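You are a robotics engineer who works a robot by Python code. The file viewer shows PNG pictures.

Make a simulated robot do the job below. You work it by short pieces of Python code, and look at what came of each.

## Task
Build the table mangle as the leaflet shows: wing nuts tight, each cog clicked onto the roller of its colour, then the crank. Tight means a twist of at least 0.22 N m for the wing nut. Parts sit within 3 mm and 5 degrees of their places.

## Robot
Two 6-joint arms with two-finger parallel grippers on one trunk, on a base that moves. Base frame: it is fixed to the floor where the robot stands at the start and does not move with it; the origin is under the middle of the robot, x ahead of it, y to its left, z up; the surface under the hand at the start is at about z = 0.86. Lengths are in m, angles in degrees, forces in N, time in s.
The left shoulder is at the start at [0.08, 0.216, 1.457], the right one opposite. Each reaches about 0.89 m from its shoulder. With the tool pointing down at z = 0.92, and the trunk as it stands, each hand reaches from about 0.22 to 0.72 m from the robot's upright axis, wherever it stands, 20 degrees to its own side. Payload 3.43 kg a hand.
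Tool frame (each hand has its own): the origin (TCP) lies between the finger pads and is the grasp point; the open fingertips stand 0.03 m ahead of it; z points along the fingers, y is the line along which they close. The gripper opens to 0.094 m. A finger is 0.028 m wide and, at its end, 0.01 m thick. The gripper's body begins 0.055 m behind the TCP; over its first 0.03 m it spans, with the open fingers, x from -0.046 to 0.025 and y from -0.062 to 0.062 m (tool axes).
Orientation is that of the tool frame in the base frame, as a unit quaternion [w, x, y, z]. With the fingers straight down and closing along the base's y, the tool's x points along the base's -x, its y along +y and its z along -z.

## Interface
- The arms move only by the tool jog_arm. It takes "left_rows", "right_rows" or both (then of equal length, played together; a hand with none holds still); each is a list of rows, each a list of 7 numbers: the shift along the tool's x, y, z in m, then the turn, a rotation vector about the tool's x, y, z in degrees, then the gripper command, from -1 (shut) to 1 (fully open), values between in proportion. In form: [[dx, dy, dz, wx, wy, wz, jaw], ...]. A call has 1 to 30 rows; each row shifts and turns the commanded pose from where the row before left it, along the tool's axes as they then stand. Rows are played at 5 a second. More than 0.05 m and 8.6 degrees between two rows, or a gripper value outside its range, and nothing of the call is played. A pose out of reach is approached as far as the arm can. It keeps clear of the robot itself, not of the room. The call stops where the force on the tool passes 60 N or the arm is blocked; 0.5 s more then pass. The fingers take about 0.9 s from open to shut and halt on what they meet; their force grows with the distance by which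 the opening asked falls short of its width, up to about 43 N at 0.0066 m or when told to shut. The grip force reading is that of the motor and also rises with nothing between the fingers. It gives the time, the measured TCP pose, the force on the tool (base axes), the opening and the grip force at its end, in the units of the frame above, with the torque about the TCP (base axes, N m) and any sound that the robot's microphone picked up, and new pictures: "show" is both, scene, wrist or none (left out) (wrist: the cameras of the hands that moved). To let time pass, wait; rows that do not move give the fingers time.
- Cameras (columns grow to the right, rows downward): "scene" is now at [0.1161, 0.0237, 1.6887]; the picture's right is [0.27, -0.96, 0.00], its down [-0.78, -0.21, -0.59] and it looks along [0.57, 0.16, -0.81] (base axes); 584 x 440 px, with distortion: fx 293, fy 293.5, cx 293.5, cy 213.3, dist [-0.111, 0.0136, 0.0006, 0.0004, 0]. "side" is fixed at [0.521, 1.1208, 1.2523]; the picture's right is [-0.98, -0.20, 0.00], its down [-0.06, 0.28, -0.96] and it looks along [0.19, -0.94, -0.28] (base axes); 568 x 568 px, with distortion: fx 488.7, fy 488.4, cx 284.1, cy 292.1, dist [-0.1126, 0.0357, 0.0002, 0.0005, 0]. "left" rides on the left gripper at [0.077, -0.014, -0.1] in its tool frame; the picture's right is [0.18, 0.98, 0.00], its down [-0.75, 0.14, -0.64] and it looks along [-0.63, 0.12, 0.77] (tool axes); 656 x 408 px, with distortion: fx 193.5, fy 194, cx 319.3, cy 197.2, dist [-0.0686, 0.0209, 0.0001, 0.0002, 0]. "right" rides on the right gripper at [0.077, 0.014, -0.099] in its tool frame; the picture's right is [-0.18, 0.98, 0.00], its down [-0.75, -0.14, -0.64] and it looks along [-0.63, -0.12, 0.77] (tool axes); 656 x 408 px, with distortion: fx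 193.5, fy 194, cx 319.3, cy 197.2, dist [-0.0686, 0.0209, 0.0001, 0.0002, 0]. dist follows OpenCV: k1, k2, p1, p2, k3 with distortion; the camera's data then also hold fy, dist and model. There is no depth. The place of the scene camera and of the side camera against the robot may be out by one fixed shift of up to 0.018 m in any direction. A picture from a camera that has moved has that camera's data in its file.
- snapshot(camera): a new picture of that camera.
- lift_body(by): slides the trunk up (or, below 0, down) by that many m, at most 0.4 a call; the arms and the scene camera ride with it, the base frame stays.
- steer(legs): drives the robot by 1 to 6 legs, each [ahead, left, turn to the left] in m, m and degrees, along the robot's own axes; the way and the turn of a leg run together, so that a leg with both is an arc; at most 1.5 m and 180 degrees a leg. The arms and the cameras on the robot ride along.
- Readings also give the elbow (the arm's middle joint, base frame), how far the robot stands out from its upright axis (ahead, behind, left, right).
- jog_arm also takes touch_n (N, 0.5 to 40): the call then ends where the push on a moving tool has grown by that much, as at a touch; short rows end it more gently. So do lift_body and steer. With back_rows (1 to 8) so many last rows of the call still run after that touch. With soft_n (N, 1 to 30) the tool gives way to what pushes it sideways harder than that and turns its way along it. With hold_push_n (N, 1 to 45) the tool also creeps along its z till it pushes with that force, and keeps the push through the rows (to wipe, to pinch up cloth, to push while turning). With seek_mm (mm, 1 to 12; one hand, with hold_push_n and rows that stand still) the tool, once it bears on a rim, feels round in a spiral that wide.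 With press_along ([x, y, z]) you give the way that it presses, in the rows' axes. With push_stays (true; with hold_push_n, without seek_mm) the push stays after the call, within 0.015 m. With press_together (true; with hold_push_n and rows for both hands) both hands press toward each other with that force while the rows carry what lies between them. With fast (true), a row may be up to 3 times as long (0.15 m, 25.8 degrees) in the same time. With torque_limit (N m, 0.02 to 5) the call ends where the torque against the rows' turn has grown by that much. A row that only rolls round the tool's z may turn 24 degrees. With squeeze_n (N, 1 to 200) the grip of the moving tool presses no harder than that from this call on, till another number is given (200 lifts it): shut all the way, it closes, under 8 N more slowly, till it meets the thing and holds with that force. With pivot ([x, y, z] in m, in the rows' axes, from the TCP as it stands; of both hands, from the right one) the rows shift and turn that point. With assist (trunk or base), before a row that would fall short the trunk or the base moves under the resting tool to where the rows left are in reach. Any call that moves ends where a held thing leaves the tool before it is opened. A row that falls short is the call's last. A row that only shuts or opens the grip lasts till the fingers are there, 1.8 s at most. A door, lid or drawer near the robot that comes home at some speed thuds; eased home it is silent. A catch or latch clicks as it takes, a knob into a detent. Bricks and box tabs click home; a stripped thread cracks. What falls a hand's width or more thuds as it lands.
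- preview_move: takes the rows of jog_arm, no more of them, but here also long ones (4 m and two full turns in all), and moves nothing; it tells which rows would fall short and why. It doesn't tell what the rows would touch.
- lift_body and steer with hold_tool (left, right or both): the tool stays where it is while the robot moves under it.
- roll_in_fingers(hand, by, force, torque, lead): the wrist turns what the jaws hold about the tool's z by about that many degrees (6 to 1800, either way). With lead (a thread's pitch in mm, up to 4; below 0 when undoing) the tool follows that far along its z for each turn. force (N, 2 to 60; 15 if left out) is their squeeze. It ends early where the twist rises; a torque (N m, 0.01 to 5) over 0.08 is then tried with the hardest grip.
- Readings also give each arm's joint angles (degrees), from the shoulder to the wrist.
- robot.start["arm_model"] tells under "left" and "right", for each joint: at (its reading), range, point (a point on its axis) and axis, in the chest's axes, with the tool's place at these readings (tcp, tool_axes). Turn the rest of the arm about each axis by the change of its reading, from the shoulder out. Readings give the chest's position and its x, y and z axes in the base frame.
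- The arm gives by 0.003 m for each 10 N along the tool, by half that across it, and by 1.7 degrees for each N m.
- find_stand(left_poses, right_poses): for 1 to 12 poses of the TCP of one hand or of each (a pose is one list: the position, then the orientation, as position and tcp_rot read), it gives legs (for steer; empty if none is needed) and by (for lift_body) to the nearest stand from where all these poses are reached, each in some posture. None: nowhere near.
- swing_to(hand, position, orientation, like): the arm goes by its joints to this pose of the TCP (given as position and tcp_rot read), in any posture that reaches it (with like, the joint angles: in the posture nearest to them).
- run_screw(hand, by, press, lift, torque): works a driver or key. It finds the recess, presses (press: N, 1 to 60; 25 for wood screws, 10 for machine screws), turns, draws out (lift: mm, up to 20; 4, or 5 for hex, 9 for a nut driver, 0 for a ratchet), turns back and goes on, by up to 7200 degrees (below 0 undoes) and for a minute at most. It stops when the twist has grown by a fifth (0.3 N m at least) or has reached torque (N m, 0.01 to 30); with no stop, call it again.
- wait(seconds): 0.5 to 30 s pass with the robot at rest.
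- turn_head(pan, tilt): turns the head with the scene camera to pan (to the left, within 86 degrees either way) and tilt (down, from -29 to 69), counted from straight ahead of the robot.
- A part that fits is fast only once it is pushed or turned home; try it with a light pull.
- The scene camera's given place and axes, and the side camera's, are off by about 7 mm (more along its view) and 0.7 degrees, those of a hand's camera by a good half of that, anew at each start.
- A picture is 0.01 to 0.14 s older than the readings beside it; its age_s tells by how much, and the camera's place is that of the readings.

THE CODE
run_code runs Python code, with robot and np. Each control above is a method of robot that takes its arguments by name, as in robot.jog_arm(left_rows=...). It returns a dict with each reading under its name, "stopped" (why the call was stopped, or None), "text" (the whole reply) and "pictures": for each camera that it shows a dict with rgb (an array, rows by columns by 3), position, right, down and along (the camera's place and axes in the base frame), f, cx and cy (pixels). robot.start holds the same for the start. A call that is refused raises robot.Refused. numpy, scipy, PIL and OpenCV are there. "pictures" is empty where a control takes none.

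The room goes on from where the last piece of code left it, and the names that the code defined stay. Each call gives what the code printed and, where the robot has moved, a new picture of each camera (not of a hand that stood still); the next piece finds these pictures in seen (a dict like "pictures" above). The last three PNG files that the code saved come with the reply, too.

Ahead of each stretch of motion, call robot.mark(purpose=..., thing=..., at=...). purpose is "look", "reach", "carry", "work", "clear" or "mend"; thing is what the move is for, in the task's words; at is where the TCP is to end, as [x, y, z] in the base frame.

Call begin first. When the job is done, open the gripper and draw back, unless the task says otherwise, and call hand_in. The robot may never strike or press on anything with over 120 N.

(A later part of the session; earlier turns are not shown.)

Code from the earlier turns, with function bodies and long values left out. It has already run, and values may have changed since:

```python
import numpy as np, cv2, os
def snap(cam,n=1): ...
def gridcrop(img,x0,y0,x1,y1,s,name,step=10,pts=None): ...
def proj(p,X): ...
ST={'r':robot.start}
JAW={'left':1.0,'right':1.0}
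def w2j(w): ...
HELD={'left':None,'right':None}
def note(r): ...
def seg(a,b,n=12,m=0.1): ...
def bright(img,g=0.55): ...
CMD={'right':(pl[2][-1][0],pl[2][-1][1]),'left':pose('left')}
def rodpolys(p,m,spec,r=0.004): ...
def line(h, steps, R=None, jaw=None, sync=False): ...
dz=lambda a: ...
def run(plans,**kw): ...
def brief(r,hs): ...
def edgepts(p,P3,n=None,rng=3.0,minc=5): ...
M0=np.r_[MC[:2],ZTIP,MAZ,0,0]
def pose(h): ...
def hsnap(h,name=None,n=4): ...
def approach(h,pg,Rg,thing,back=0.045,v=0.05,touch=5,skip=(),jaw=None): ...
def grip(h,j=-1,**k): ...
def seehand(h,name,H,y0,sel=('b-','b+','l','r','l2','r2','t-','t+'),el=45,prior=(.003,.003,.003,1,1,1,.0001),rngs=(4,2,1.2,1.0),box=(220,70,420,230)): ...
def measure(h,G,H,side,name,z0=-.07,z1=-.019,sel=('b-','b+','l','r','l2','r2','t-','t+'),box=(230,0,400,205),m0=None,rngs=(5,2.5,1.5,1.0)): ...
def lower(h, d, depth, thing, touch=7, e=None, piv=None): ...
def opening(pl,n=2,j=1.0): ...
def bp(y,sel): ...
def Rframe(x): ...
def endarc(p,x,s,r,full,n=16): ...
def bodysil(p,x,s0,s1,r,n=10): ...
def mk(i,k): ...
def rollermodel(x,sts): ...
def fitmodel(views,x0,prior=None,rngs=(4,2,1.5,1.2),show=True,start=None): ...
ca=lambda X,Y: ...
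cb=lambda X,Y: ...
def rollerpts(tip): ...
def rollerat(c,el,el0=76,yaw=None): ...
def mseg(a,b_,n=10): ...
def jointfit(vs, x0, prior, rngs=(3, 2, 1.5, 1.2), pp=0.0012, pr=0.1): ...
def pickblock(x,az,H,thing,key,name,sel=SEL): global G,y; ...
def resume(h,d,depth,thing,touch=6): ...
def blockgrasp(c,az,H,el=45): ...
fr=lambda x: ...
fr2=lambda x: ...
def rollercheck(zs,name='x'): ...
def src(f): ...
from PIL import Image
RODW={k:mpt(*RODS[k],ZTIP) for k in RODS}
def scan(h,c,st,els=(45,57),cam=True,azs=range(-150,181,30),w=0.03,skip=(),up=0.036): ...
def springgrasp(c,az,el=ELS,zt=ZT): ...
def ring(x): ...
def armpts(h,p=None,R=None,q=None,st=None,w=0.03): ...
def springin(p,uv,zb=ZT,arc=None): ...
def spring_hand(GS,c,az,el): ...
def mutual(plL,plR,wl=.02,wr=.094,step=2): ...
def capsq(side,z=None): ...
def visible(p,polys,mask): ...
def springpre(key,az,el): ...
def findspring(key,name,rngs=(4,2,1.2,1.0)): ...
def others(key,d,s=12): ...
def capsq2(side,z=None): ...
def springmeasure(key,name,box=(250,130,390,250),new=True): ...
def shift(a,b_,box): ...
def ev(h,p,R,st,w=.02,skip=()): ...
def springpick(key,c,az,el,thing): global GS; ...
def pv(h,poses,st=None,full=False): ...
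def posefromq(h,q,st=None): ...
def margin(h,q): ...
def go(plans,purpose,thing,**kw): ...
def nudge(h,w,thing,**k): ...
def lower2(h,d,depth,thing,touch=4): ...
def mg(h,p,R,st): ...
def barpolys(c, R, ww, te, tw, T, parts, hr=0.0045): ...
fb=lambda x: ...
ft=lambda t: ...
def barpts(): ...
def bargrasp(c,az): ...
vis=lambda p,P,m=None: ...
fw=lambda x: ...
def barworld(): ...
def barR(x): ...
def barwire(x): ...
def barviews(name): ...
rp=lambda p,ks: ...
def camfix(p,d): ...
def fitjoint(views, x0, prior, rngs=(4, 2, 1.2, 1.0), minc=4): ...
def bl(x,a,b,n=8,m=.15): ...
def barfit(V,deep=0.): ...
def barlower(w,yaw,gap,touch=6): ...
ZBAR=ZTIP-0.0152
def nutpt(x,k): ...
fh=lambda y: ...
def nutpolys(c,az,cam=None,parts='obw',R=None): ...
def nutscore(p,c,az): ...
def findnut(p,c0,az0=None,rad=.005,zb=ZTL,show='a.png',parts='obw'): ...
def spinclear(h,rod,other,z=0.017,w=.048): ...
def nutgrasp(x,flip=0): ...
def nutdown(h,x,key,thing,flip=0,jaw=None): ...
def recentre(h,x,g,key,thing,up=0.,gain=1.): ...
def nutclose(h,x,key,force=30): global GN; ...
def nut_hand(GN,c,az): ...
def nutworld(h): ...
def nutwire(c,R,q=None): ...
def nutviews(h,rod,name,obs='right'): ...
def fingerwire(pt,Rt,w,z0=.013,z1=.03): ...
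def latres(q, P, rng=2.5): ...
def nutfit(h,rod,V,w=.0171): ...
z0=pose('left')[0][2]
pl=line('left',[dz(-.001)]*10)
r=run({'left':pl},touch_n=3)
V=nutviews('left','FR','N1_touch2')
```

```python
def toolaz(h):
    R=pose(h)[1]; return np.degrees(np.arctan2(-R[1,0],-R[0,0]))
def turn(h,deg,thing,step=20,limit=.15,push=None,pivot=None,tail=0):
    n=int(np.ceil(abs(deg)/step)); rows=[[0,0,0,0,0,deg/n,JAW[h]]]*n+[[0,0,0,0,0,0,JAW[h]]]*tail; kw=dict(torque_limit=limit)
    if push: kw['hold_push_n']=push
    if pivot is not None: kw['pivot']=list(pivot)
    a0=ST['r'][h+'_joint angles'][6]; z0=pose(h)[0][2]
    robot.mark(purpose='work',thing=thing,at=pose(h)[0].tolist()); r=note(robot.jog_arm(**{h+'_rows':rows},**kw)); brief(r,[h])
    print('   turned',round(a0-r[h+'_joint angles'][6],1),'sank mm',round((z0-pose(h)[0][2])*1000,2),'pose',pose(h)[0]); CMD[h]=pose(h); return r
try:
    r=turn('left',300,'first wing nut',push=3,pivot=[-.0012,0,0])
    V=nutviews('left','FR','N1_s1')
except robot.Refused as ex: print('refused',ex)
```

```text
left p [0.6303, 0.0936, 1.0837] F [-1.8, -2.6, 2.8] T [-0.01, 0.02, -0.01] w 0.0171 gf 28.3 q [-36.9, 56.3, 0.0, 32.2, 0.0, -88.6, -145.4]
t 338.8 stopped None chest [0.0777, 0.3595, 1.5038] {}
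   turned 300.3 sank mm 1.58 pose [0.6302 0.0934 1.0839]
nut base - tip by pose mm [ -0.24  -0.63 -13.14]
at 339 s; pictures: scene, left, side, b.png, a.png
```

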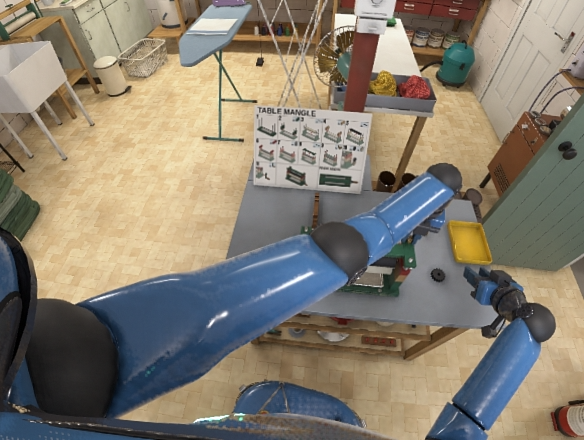

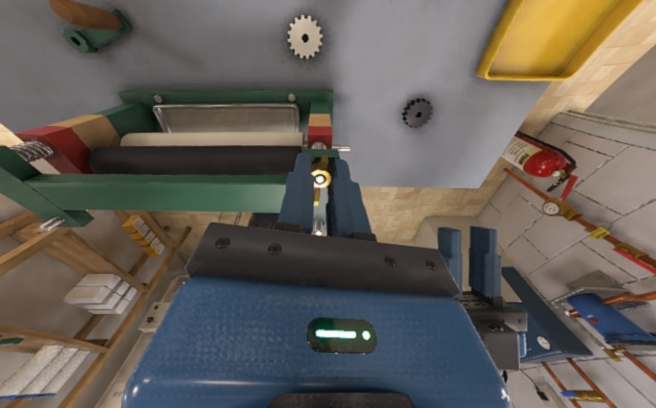

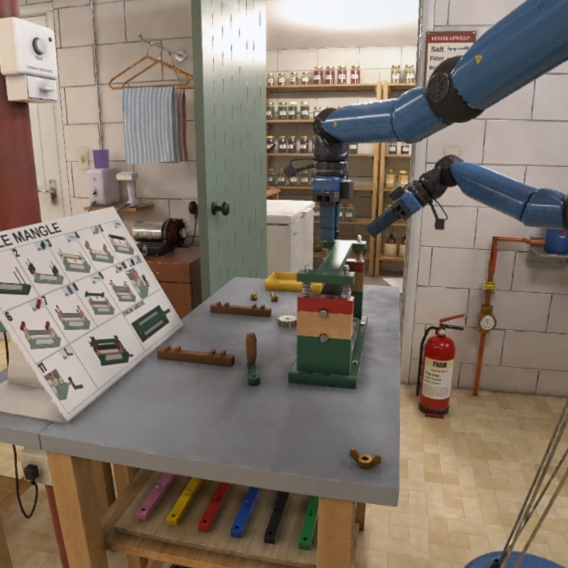

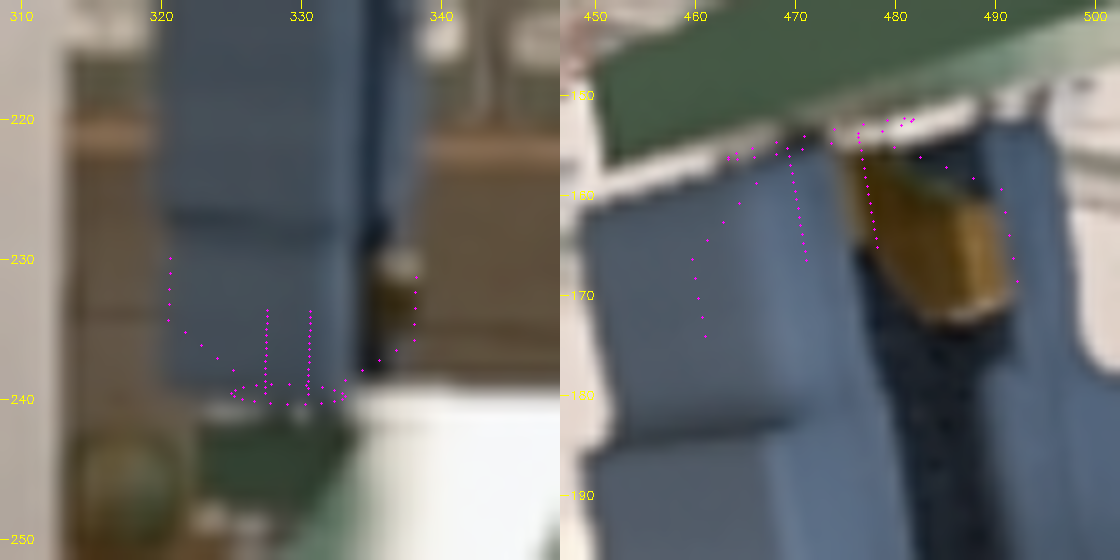

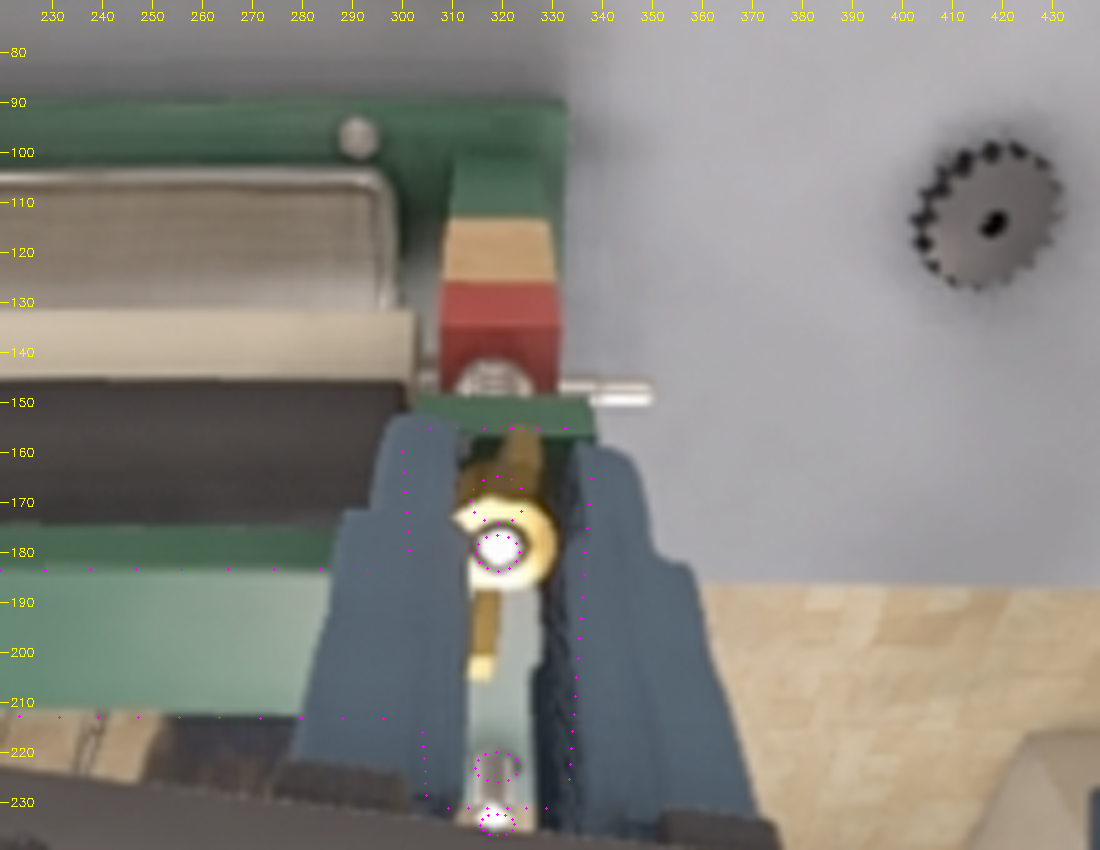

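```python
j48=w2j(.049)
def backturn(h,thing,shift=(0,0,0),deg=180):
    R=pose(h)[1]; s=R.T@np.array(shift,float); n=int(np.ceil(deg/23))
    rows=[[0,0,0,0,0,0,j48]]+([[*map(float,s),0,0,0,j48]] if np.abs(s).max()>0 else [])+[[0,0,0,0,0,-deg/n,j48]]*n
    robot.mark(purpose='work',thing=thing,at=(pose(h)[0]+shift).tolist()); r=note(robot.jog_arm(**{h+'_rows':rows})); JAW[h]=j48; brief(r,[h]); CMD[h]=pose(h); return r
def seenut(h,rod,name,zb,az0=None):
    p=hsnap(h,name,n=6); pt,Rt=pose(h); az=toolaz(h) if az0 is None else az0
    x=findnut(p,np.r_[RODW[rod][:2]],az0=az,rad=.002,zb=zb,parts='ow')
    g=Rt.T@(x[:3]-pt); print('nut base in tool mm',(g*1000).round(2),'wing angle',round((x[3]-toolaz(h)+90)%180-90,1)); return x,g
pt,Rt=pose('left'); HELD['left']=None
r=backturn('left','first wing nut',shift=Rt@[-.0012,0,0]+[-.0003,-.0004,.0022])
x,g=seenut('left','FR','N1_b1',ZBAR+.0025)
q=hsnap('right',n=8); gridcrop(bright(q['rgb'],.8),435,135,515,200,12,'b.png',step=5)
```

```text
left p [0.6291, 0.0922, 1.0858] F [0.1, -0.1, -0.4] T [0.05, -0.03, -0.01] w 0.0487 gf 0.0 q [-37.0, 56.1, 0.0, 32.9, -0.1, -89.3, 35.2]
t 341.7 stopped None chest [0.0781, 0.3587, 1.505] {}
fit [  0.6296   0.0925   1.0519 -12.0039] n 54 med res px 0.26 sd [0.0001 0.     0.0001 0.1905]
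nut base in tool mm [-0.41  0.09 34.4 ] wing angle -0.3
at 342 s; pictures: scene, left, side, a.png, b.png
```

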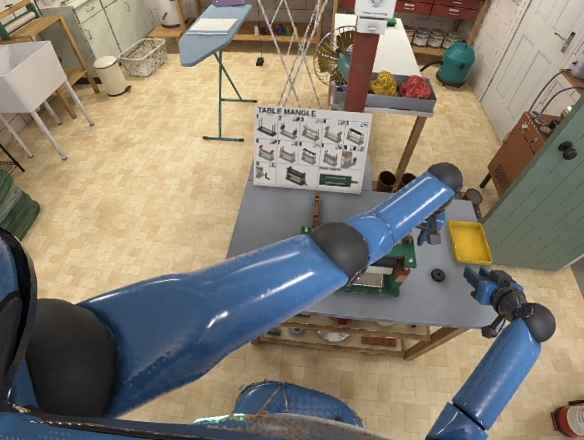

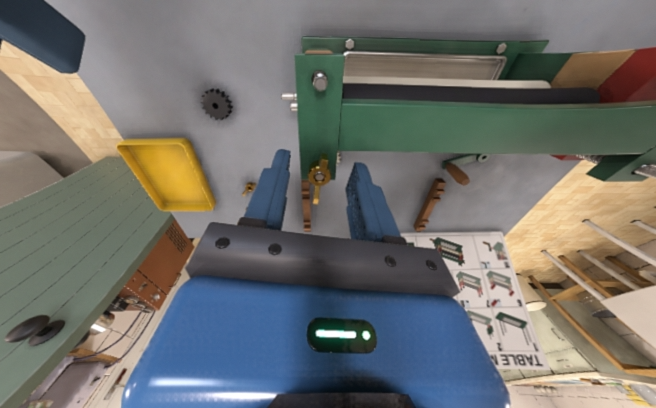

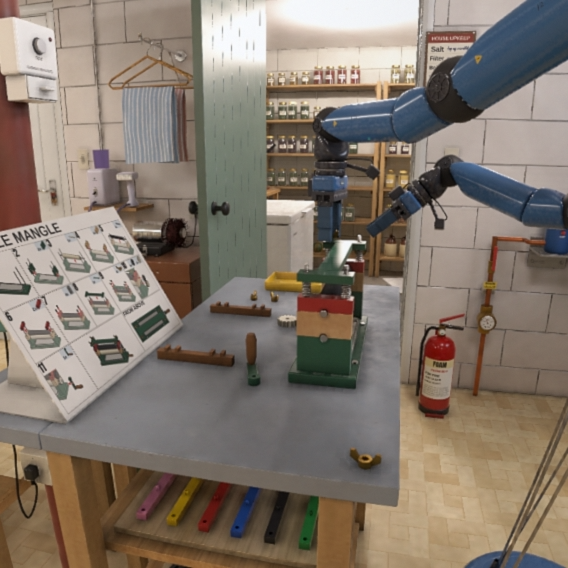

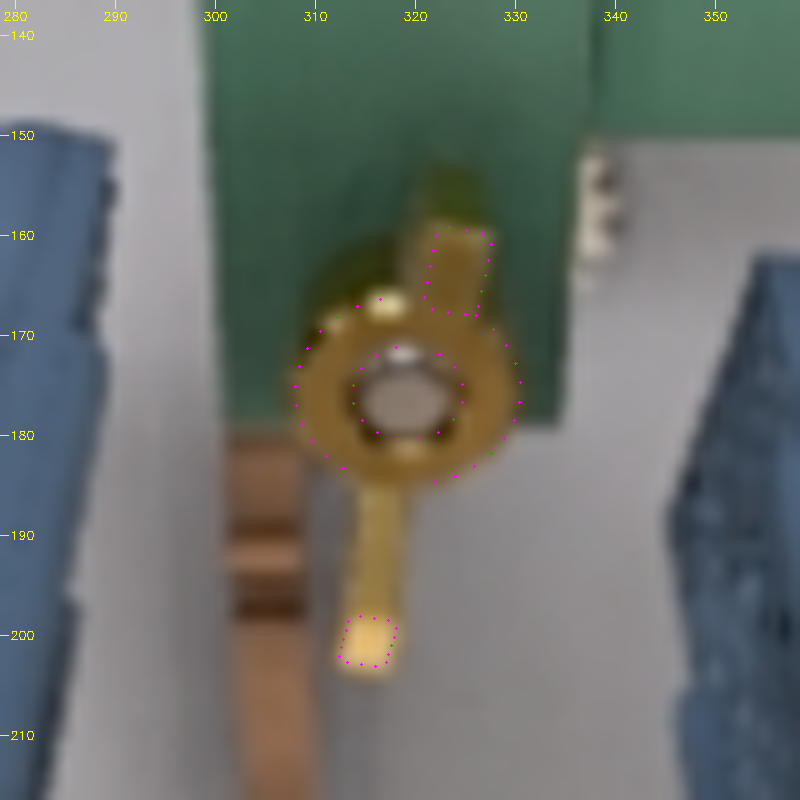

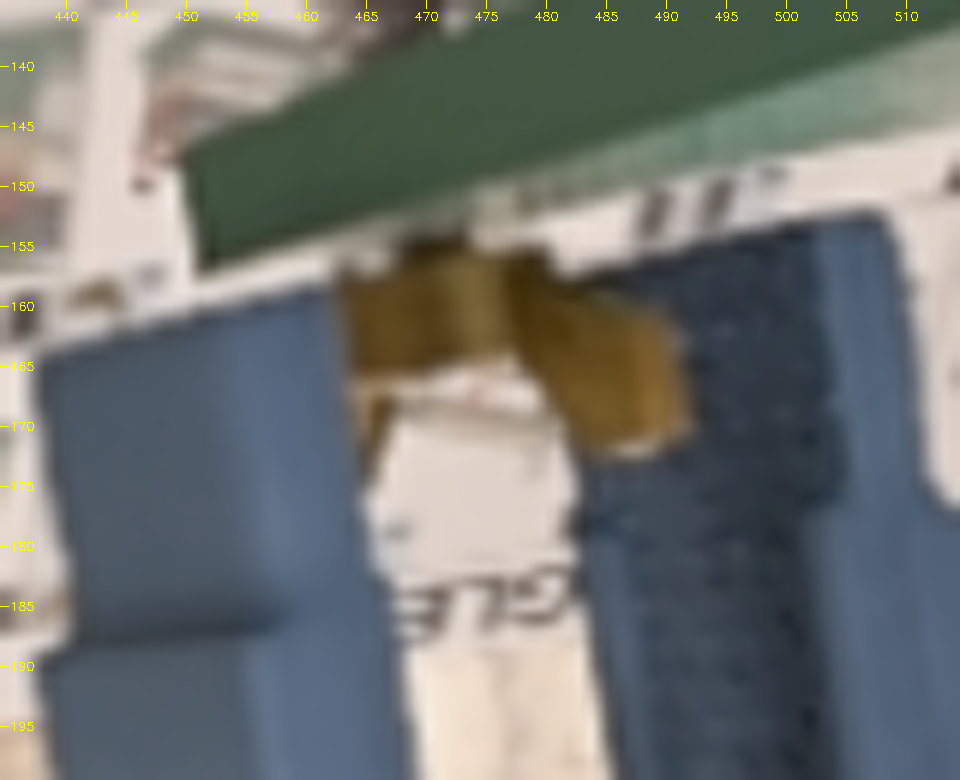

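```python
def stroke(h,thing,deg=180,step=22.5,limit=.12,squeeze=18,push=2):
    r=grip(h,squeeze_n=squeeze); return turn(h,deg,thing,step=step,limit=limit,push=push,tail=0)
def gappic(n,box=(450,140,495,175)):
    q=hsnap('right',n=8); gridcrop(bright(q['rgb'],.8),*box,14,'b.png',step=5); return np.array(Image.open('b.png'))
ims=[gappic(0)]
for i in range(2):
    r=stroke('left','first wing nut')
    if r['stopped']: break
    r=backturn('left','first wing nut'); x,g=seenut('left','FR','N1_b',ZBAR+.002); ims.append(gappic(0))
    if abs((x[3]-toolaz('left')+90)%180-90)>12: break
Image.fromarray(np.hstack(ims)).save('b.png')
```

```text
left p [0.6295, 0.0919, 1.0863] F [1.8, -1.9, 0.9] T [0.0, -0.02, -0.05] w 0.0171 gf 14.3 q [-37.0, 56.0, 0.0, 33.3, -0.1, -89.5, 34.9]
t 343.9 stopped None chest [0.0786, 0.3582, 1.505] {'left_mean force': [0.15, -0.23, 0.28], 'right_mean force': [-0.14, -0.11, -0.02]}
left p [0.6288, 0.092, 1.0855] F [-0.4, -2.2, 0.9] T [-0.04, 0.0, 0.05] w 0.0171 gf 14.8 q [-37.0, 55.9, 0.0, 33.2, 0.0, -89.3, -145.3]
t 346.4 stopped None chest [0.0779, 0.3583, 1.505] {}
   turned 180.2 sank mm 1.19 pose [0.6291 0.0931 1.0856]
left p [0.6305, 0.0926, 1.0846] F [0.3, 0.4, 0.1] T [0.03, -0.02, 0.01] w 0.0491 gf 0.1 q [-37.0, 56.1, 0.0, 32.7, -0.1, -89.2, 35.2]
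t 349.1 stopped None chest [0.0781, 0.3588, 1.505] {}
fit [  0.631    0.0929   1.0514 -10.0454] n 55 med res px 0.30 sd [0.0001 0.0001 0.0001 0.2188]
nut base in tool mm [-1.5  -0.2  33.64] wing angle 1.7
left p [0.6306, 0.0922, 1.0842] F [0.4, -2.2, 0.0] T [-0.01, 0.01, 0.02] w 0.017 gf 16.8 q [-37.0, 56.3, 0.0, 32.4, 0.0, -89.0, 34.7]
t 351.4 stopped None chest [0.0779, 0.3583, 1.505] {'left_mean force': [-0.2, -0.43, -0.07], 'right_mean force': [-0.05, 0.02, 0.02]}
left p [0.6294, 0.0935, 1.083] F [1.7, -3.1, 0.2] T [-0.02, -0.04, 0.07] w 0.017 gf 16.9 q [-37.0, 55.6, 0.0, 33.7, -0.1, -89.2, -145.4]
t 353.9 stopped None chest [0.0784, 0.3583, 1.505] {}
   turned 180.1 sank mm 0.96 pose [0.6296 0.0935 1.0839]
left p [0.6305, 0.0932, 1.0826] F [0.4, 0.7, 0.7] T [-0.02, 0.01, 0.03] w 0.0491 gf 0.1 q [-37.0, 56.3, 0.0, 32.2, -0.1, -88.7, 35.1]
t 356.9 stopped None chest [0.0781, 0.3588, 1.505] {}
fit [ 0.6305  0.0929  1.0513 -8.6849] n 52 med res px 0.25 sd [0.0001 0.0001 0.0001 0.2381]
nut base in tool mm [-0.41 -0.21 32.52] wing angle 3.2
at 357 s; pictures: scene, side, a.png, b.png
```

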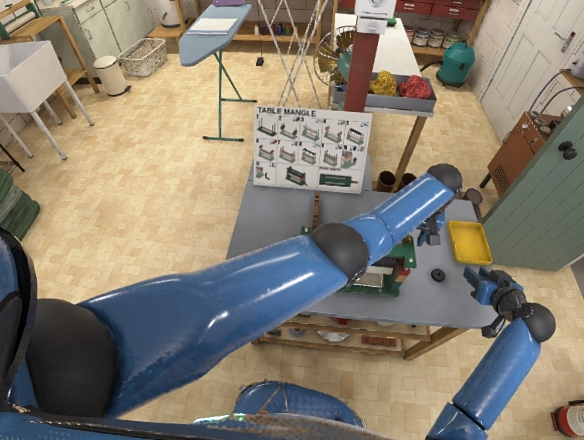

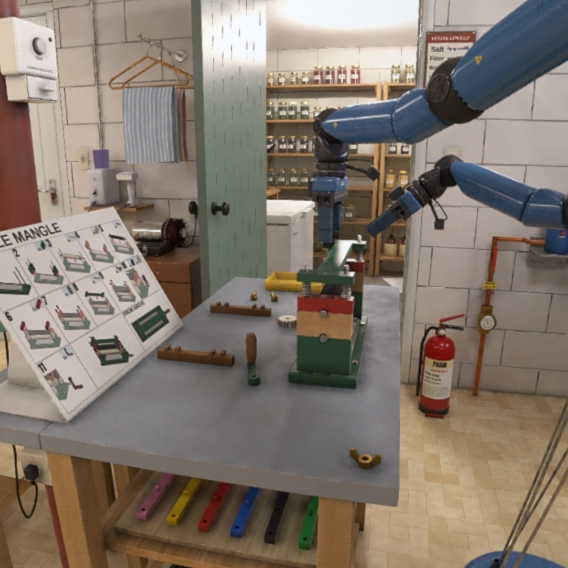

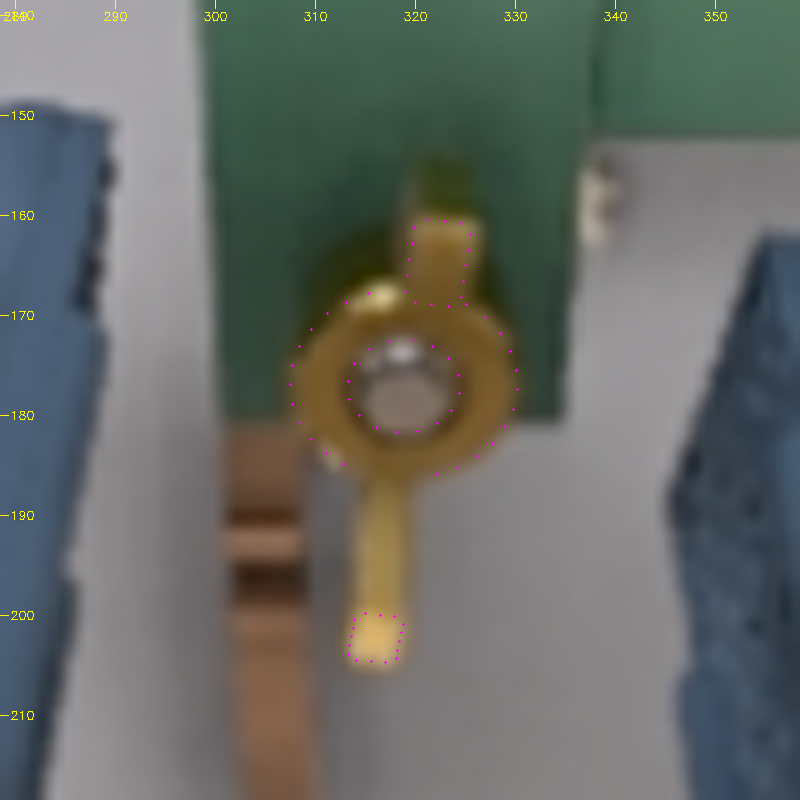

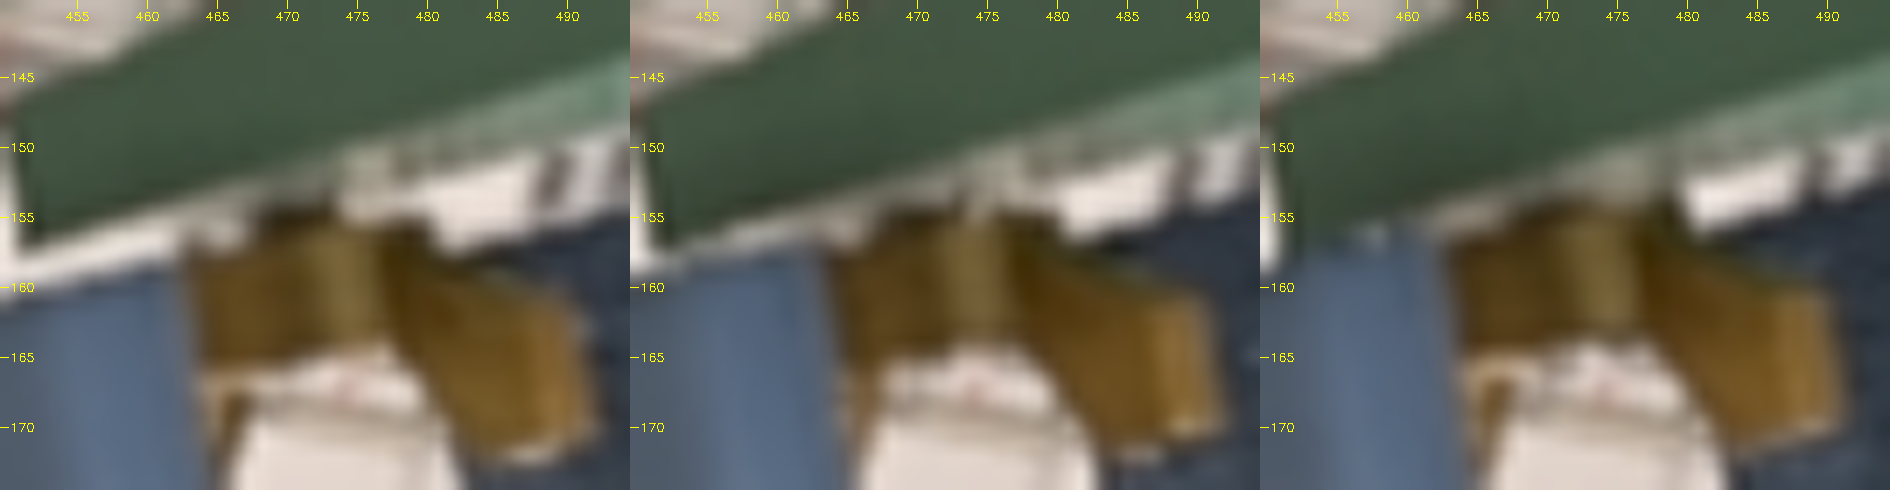

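```python
def stroke(h,thing,deg=180,step=22.5,limit=.12,squeeze=18,push=None,shift=None):
    rows=[[0,0,0,0,0,0,-1.]]
    if shift is not None: rows=[[*map(float,pose(h)[1].T@np.array(shift,float)),0,0,0,w2j(.03)]]+rows
    robot.mark(purpose='work',thing=thing,at=pose(h)[0].tolist()); r=note(robot.jog_arm(**{h+'_rows':rows},squeeze_n=squeeze)); JAW[h]=-1.
    print('closed',r[h+'_grip_width'],r[h+'_finger_force'],r.get(h+'_mean force'))
    return turn(h,deg,thing,step=step,limit=limit,push=push)
ims=[]
for i in range(3):
    r=stroke('left','first wing nut',step=(22.5 if i==0 else 15),shift=dz(.001) if i==0 else None)
    if r['stopped']: break
    r=backturn('left','first wing nut'); x,g=seenut('left','FR','N1_b',ZBAR+.001); ims.append(gappic(0))
    if abs((x[3]-toolaz('left')+90)%180-90)>12: break
ims.append(gappic(0)); Image.fromarray(np.hstack(ims[-3:])).save('b.png')
```

```text
closed 0.0173 14.6 None
left p [0.6304, 0.0928, 1.0826] F [-0.4, 0.0, -0.5] T [-0.05, 0.07, 0.0] w 0.0172 gf 14.1 q [-37.0, 56.4, 0.0, 31.9, 0.0, -88.6, -145.3]
t 361.3 stopped None chest [0.0778, 0.3607, 1.505] {}
   turned 180.5 sank mm 0.35 pose [0.6298 0.0937 1.0834]
left p [0.6293, 0.0928, 1.0843] F [-0.7, 0.2, -0.4] T [0.03, -0.02, 0.0] w 0.0491 gf 0.1 q [-37.0, 56.3, 0.0, 32.4, -0.2, -88.9, 35.0]
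t 364.2 stopped None chest [0.0777, 0.3601, 1.5035] {}
fit [ 0.63    0.0932  1.0503 -7.1672] n 52 med res px 0.21 sd [0.0001 0.0001 0.0001 0.218 ]
nut base in tool mm [-0.8  -0.03 34.11] wing angle 4.8
closed 0.017 15.3 [-0.18, -0.19, -0.03]
left p [0.6304, 0.0929, 1.0828] F [1.2, -2.5, -0.5] T [0.02, -0.11, 0.02] w 0.0161 gf 15.6 q [-37.0, 56.0, 0.0, 32.7, -0.1, -88.9, -145.2]
t 369.2 stopped None chest [0.0778, 0.3602, 1.5036] {}
   turned 180.1 sank mm 0.84 pose [0.6298 0.0936 1.0828]
left p [0.6287, 0.0931, 1.0843] F [0.1, -0.4, 0.5] T [0.04, -0.04, 0.02] w 0.0491 gf 0.1 q [-37.0, 56.1, 0.0, 32.8, 0.0, -89.1, 35.0]
t 372.1 stopped None chest [0.0777, 0.3591, 1.5039] {}
fit [0.6286 0.0948 1.0503 3.4109] n 31 med res px 0.28 sd [0.0001 0.0001 0.0001 0.2632]
nut base in tool mm [ 0.64  1.36 34.27] wing angle 15.4
at 372 s; pictures: scene, side, a.png, b.png
```

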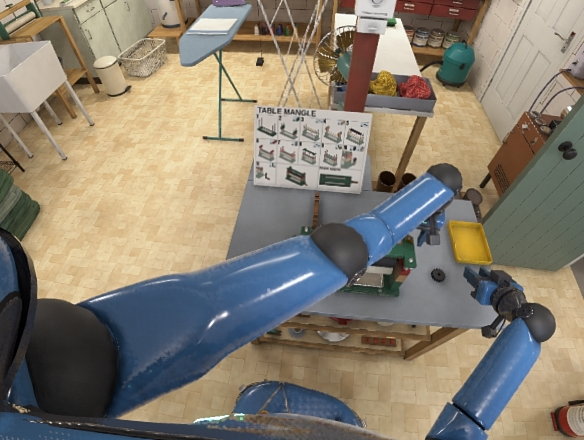

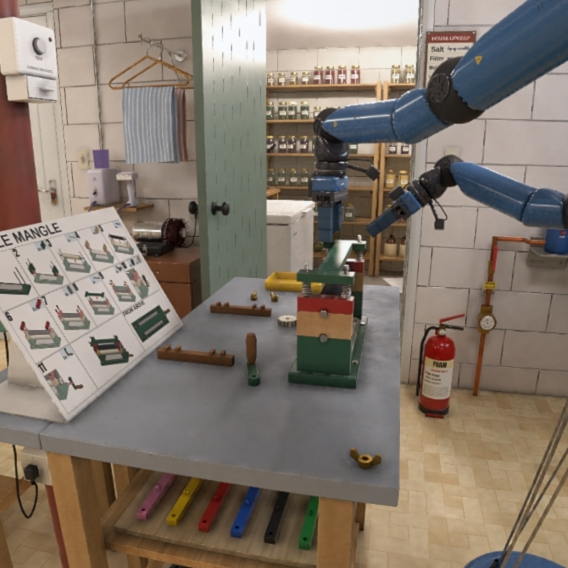

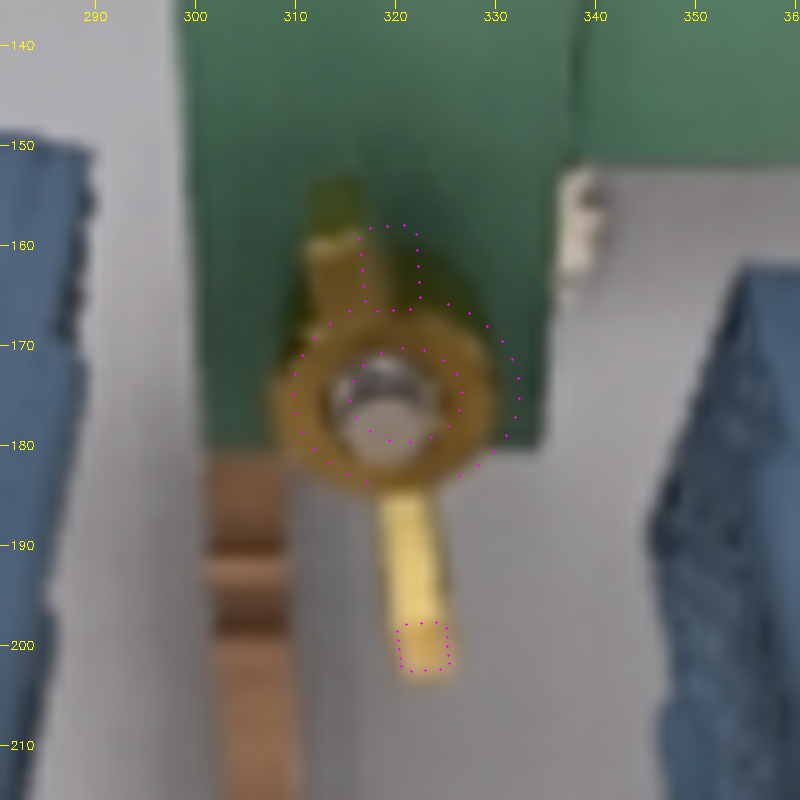

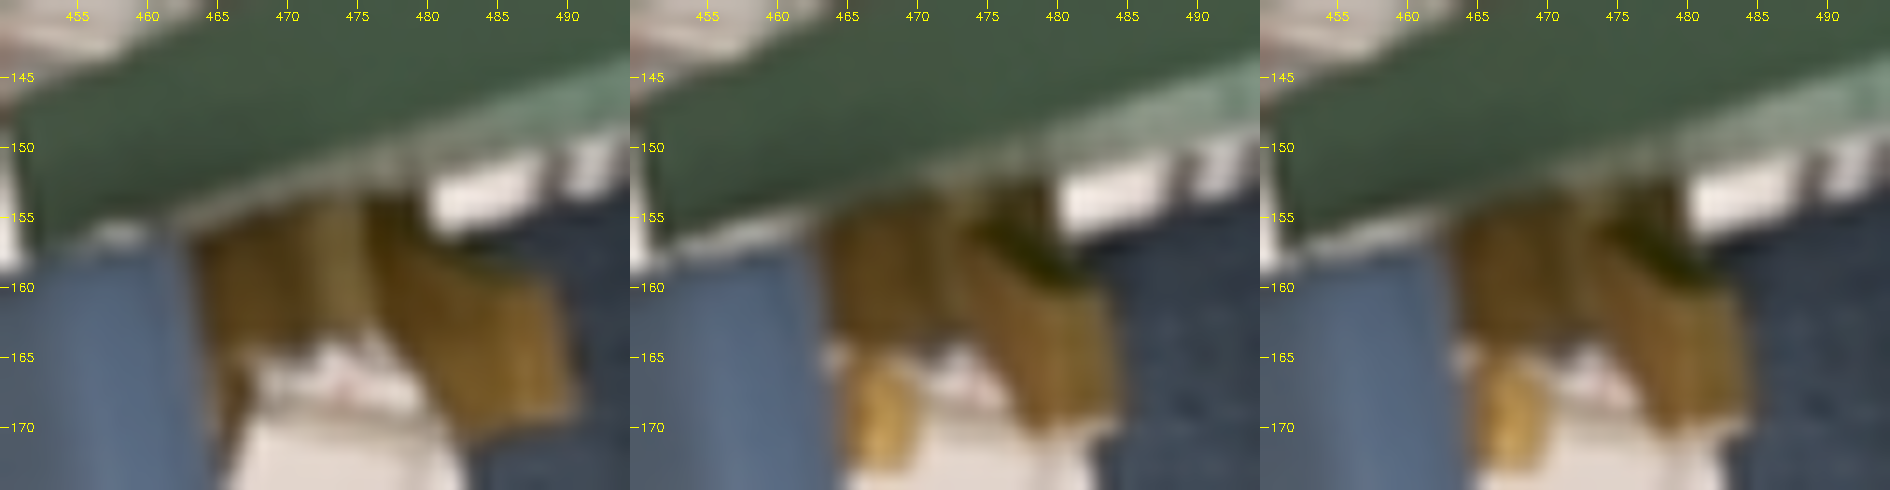

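```python
r=stroke('left','first wing nut',deg=180,step=8,limit=.27,squeeze=35)
print(r['text'][-400:])
gappic(0); pN=hsnap('left','N1_t',n=6); gridcrop(bright(pN['rgb'],.7),285,140,355,215,11,'a.png')
```

```text
closed 0.0158 32.5 [-0.29, -0.05, 0.06]
left p [0.629, 0.0919, 1.0829] F [-0.2, -0.5, 0.0] T [-0.02, -0.03, -0.14] w 0.0158 gf 31.9 q [-37.0, 55.9, 0.0, 32.9, -0.1, -88.9, -67.3]
t 378.1 stopped stopped in row 14 (left hand): the torque grew by the amount asked; the commanded pose is now the measured one chest [0.0776, 0.3588, 1.5046] {}
   turned 102.3 sank mm 0.56 pose [0.6293 0.093  1.0834]
trunk travel left (down, up): [-0.836, 0.004]
robot x, y, heading: [0.0744, 0.3611, -9.9]
stands out: [0.643, 0.396, 0.371, 0.437]
chest position: [0.0776, 0.3588, 1.5046]
chest axes: [[0.985, -0.1723, -0.0003], [0.1723, 0.985, 0.0005], [0.0003, -0.0005, 1.0]]
head pan, tilt: [15.4, 53.7]
stopped in row 14 (left hand): the torque grew by the amount asked; the commanded pose is now the measured one
at 378 s; pictures: scene, left, side, b.png, a.png
```

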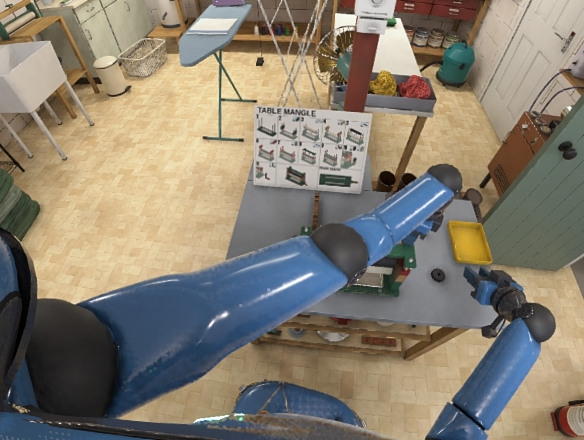

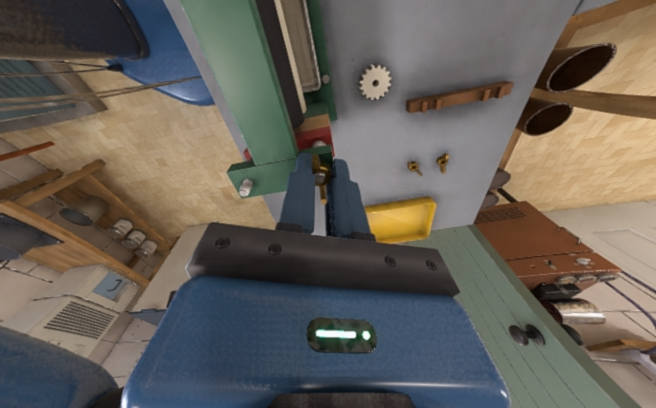

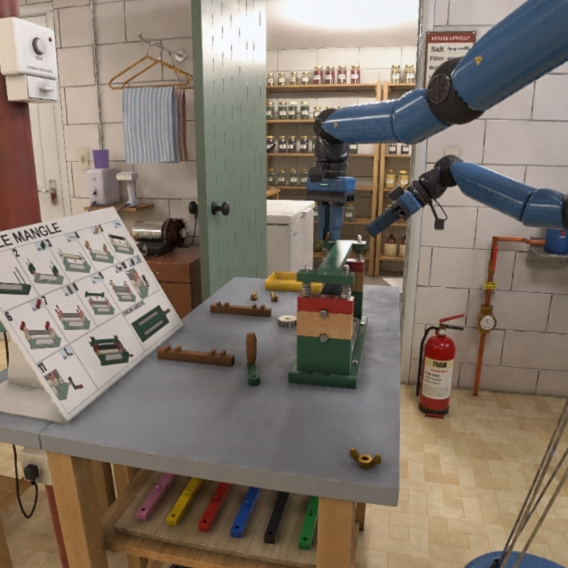

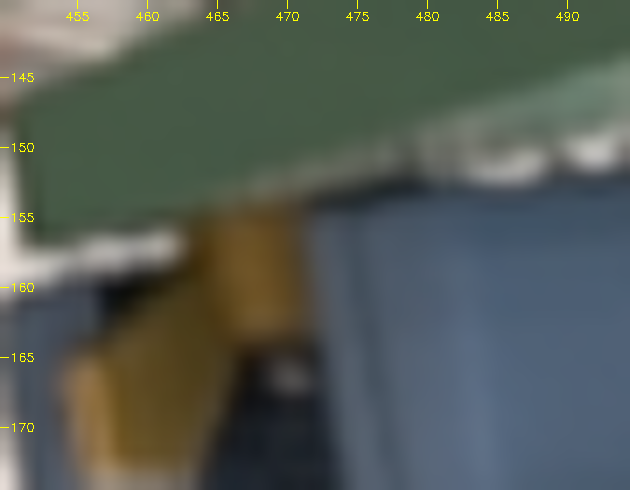

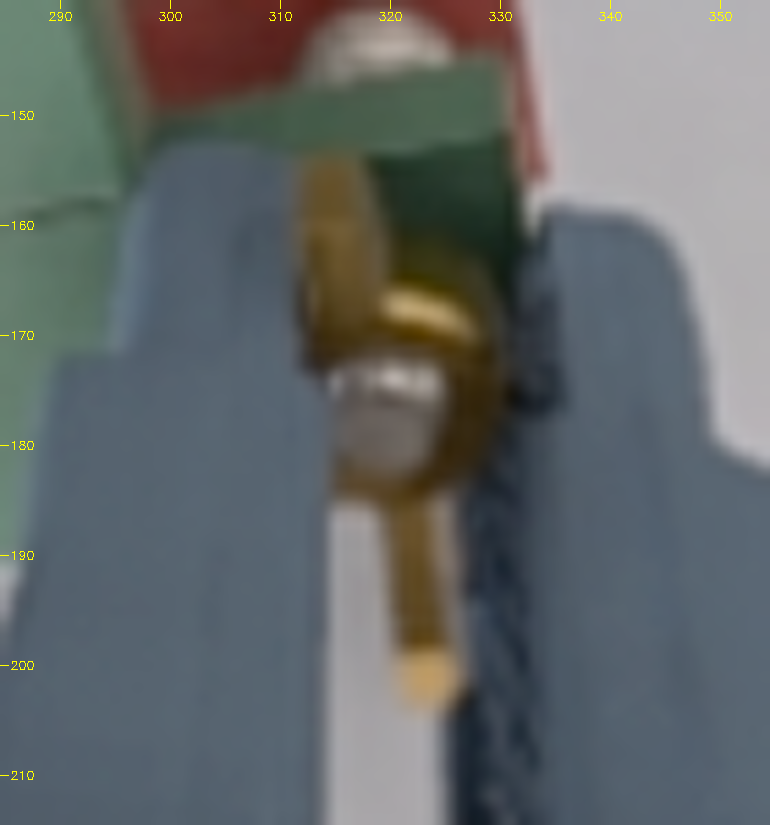

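```python
import inspect
a=snap('scene',4); b=snap('side',4)
Image.fromarray(np.uint8(a['rgb'])).resize((1168,880),Image.LANCZOS).save('a.png')
Image.fromarray(np.uint8(b['rgb'])).resize((1136,1136),Image.LANCZOS).save('b.png')
c=hsnap('right',n=4); d=hsnap('left',n=4)
Image.fromarray(np.vstack([np.uint8(c['rgb']),np.uint8(d['rgb'])])).resize((984,1224),Image.LANCZOS).save('c.png')
```

```text
at 378 s; pictures: a.png, b.png, c.png
```

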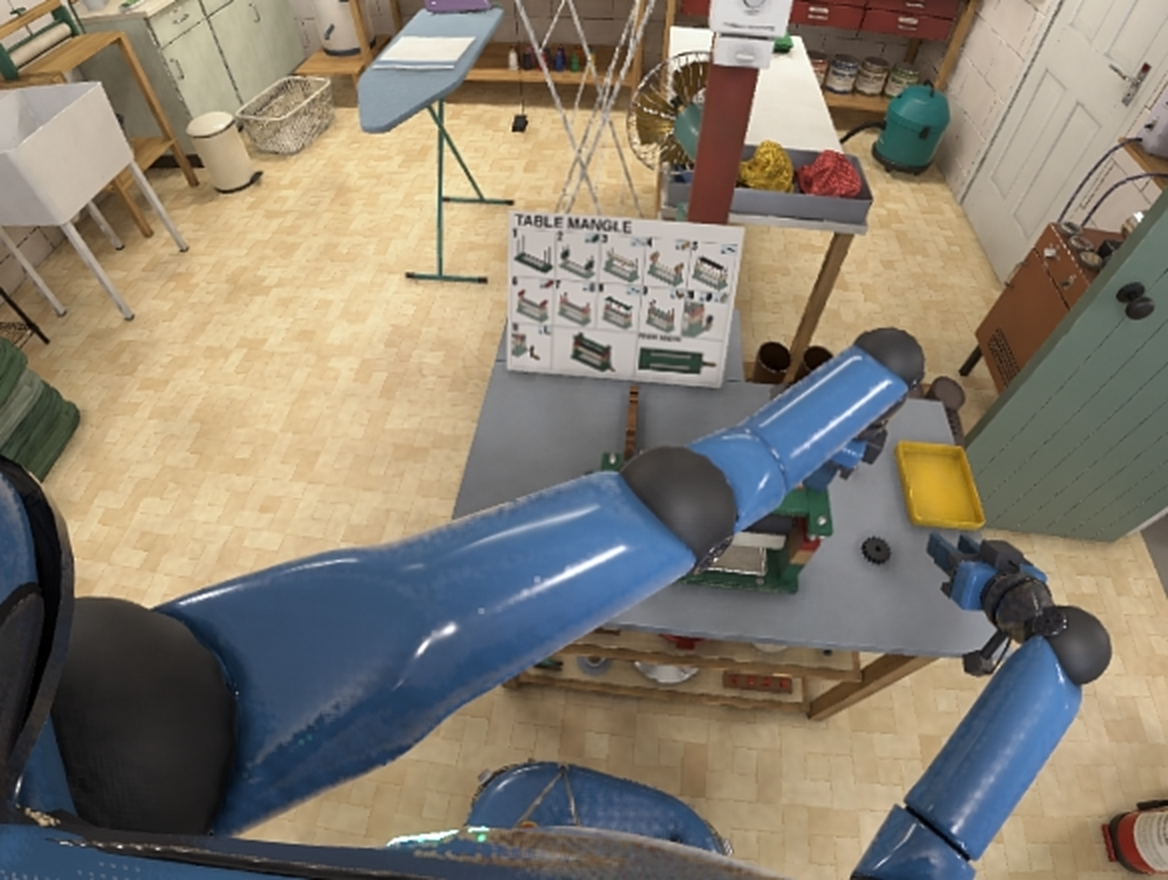

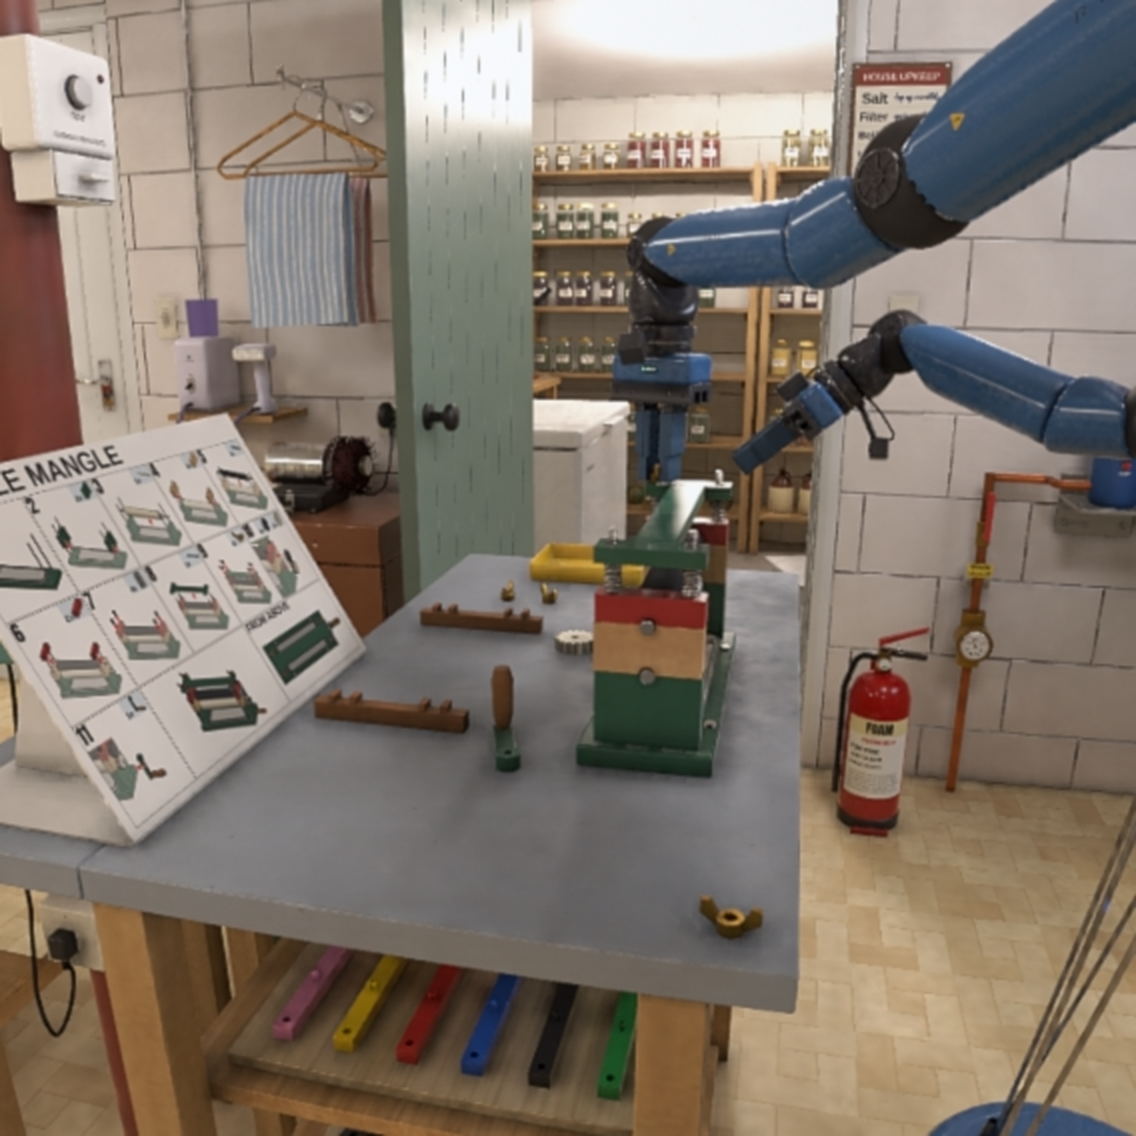

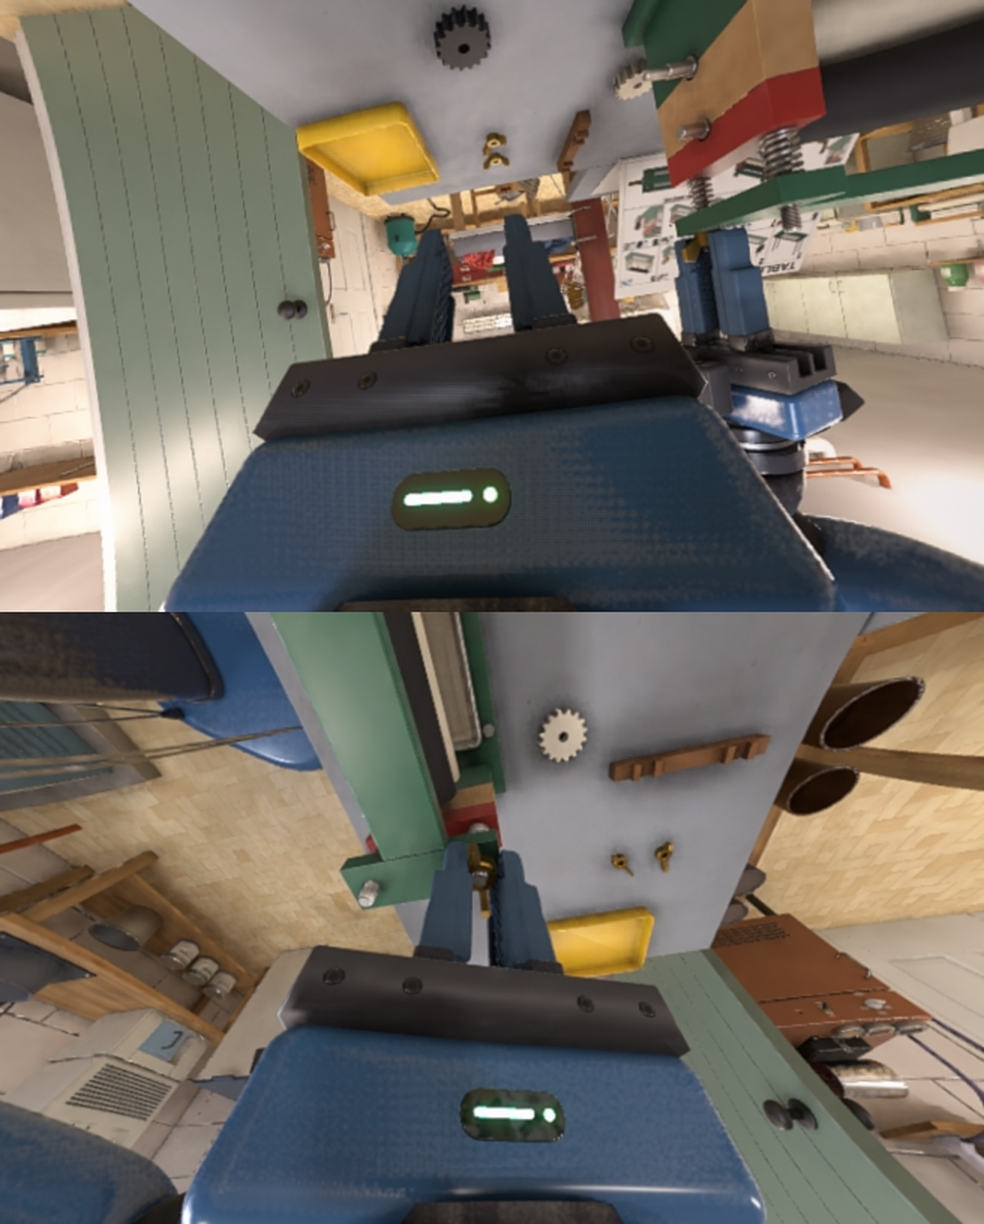

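```python
def snug(h,thing,goal=.27,step=3.,nmax=14):
    robot.mark(purpose='work',thing=thing,at=pose(h)[0].tolist()); out=[]
    for i in range(nmax):
        rows=[[0,0,0,0,0,step/2,JAW[h]]]*2
        r=note(robot.jog_arm(**{h+'_rows':rows},torque_limit=.45)); T=r[h+'_torque'][2]
        out.append((r[h+'_joint angles'][6],T)); print(r['time'],'q7',r[h+'_joint angles'][6],'T',r[h+'_torque'],'F',r[h+'_contact_force'],'w',r[h+'_grip_width'],r['stopped'],[ (k,v) for k,v in r.items() if 'sound' in k or 'hear' in k])
        if r['stopped'] or abs(T)>=goal: break
    CMD[h]=pose(h); return out
o=snug('left','wing nut',nmax=8)
```

```text
378.7 q7 -69.1 T [-0.04, 0.02, 0.31] F [-0.7, -0.8, 0.7] w 0.0158 None []
at 379 s; pictures: scene, side
```

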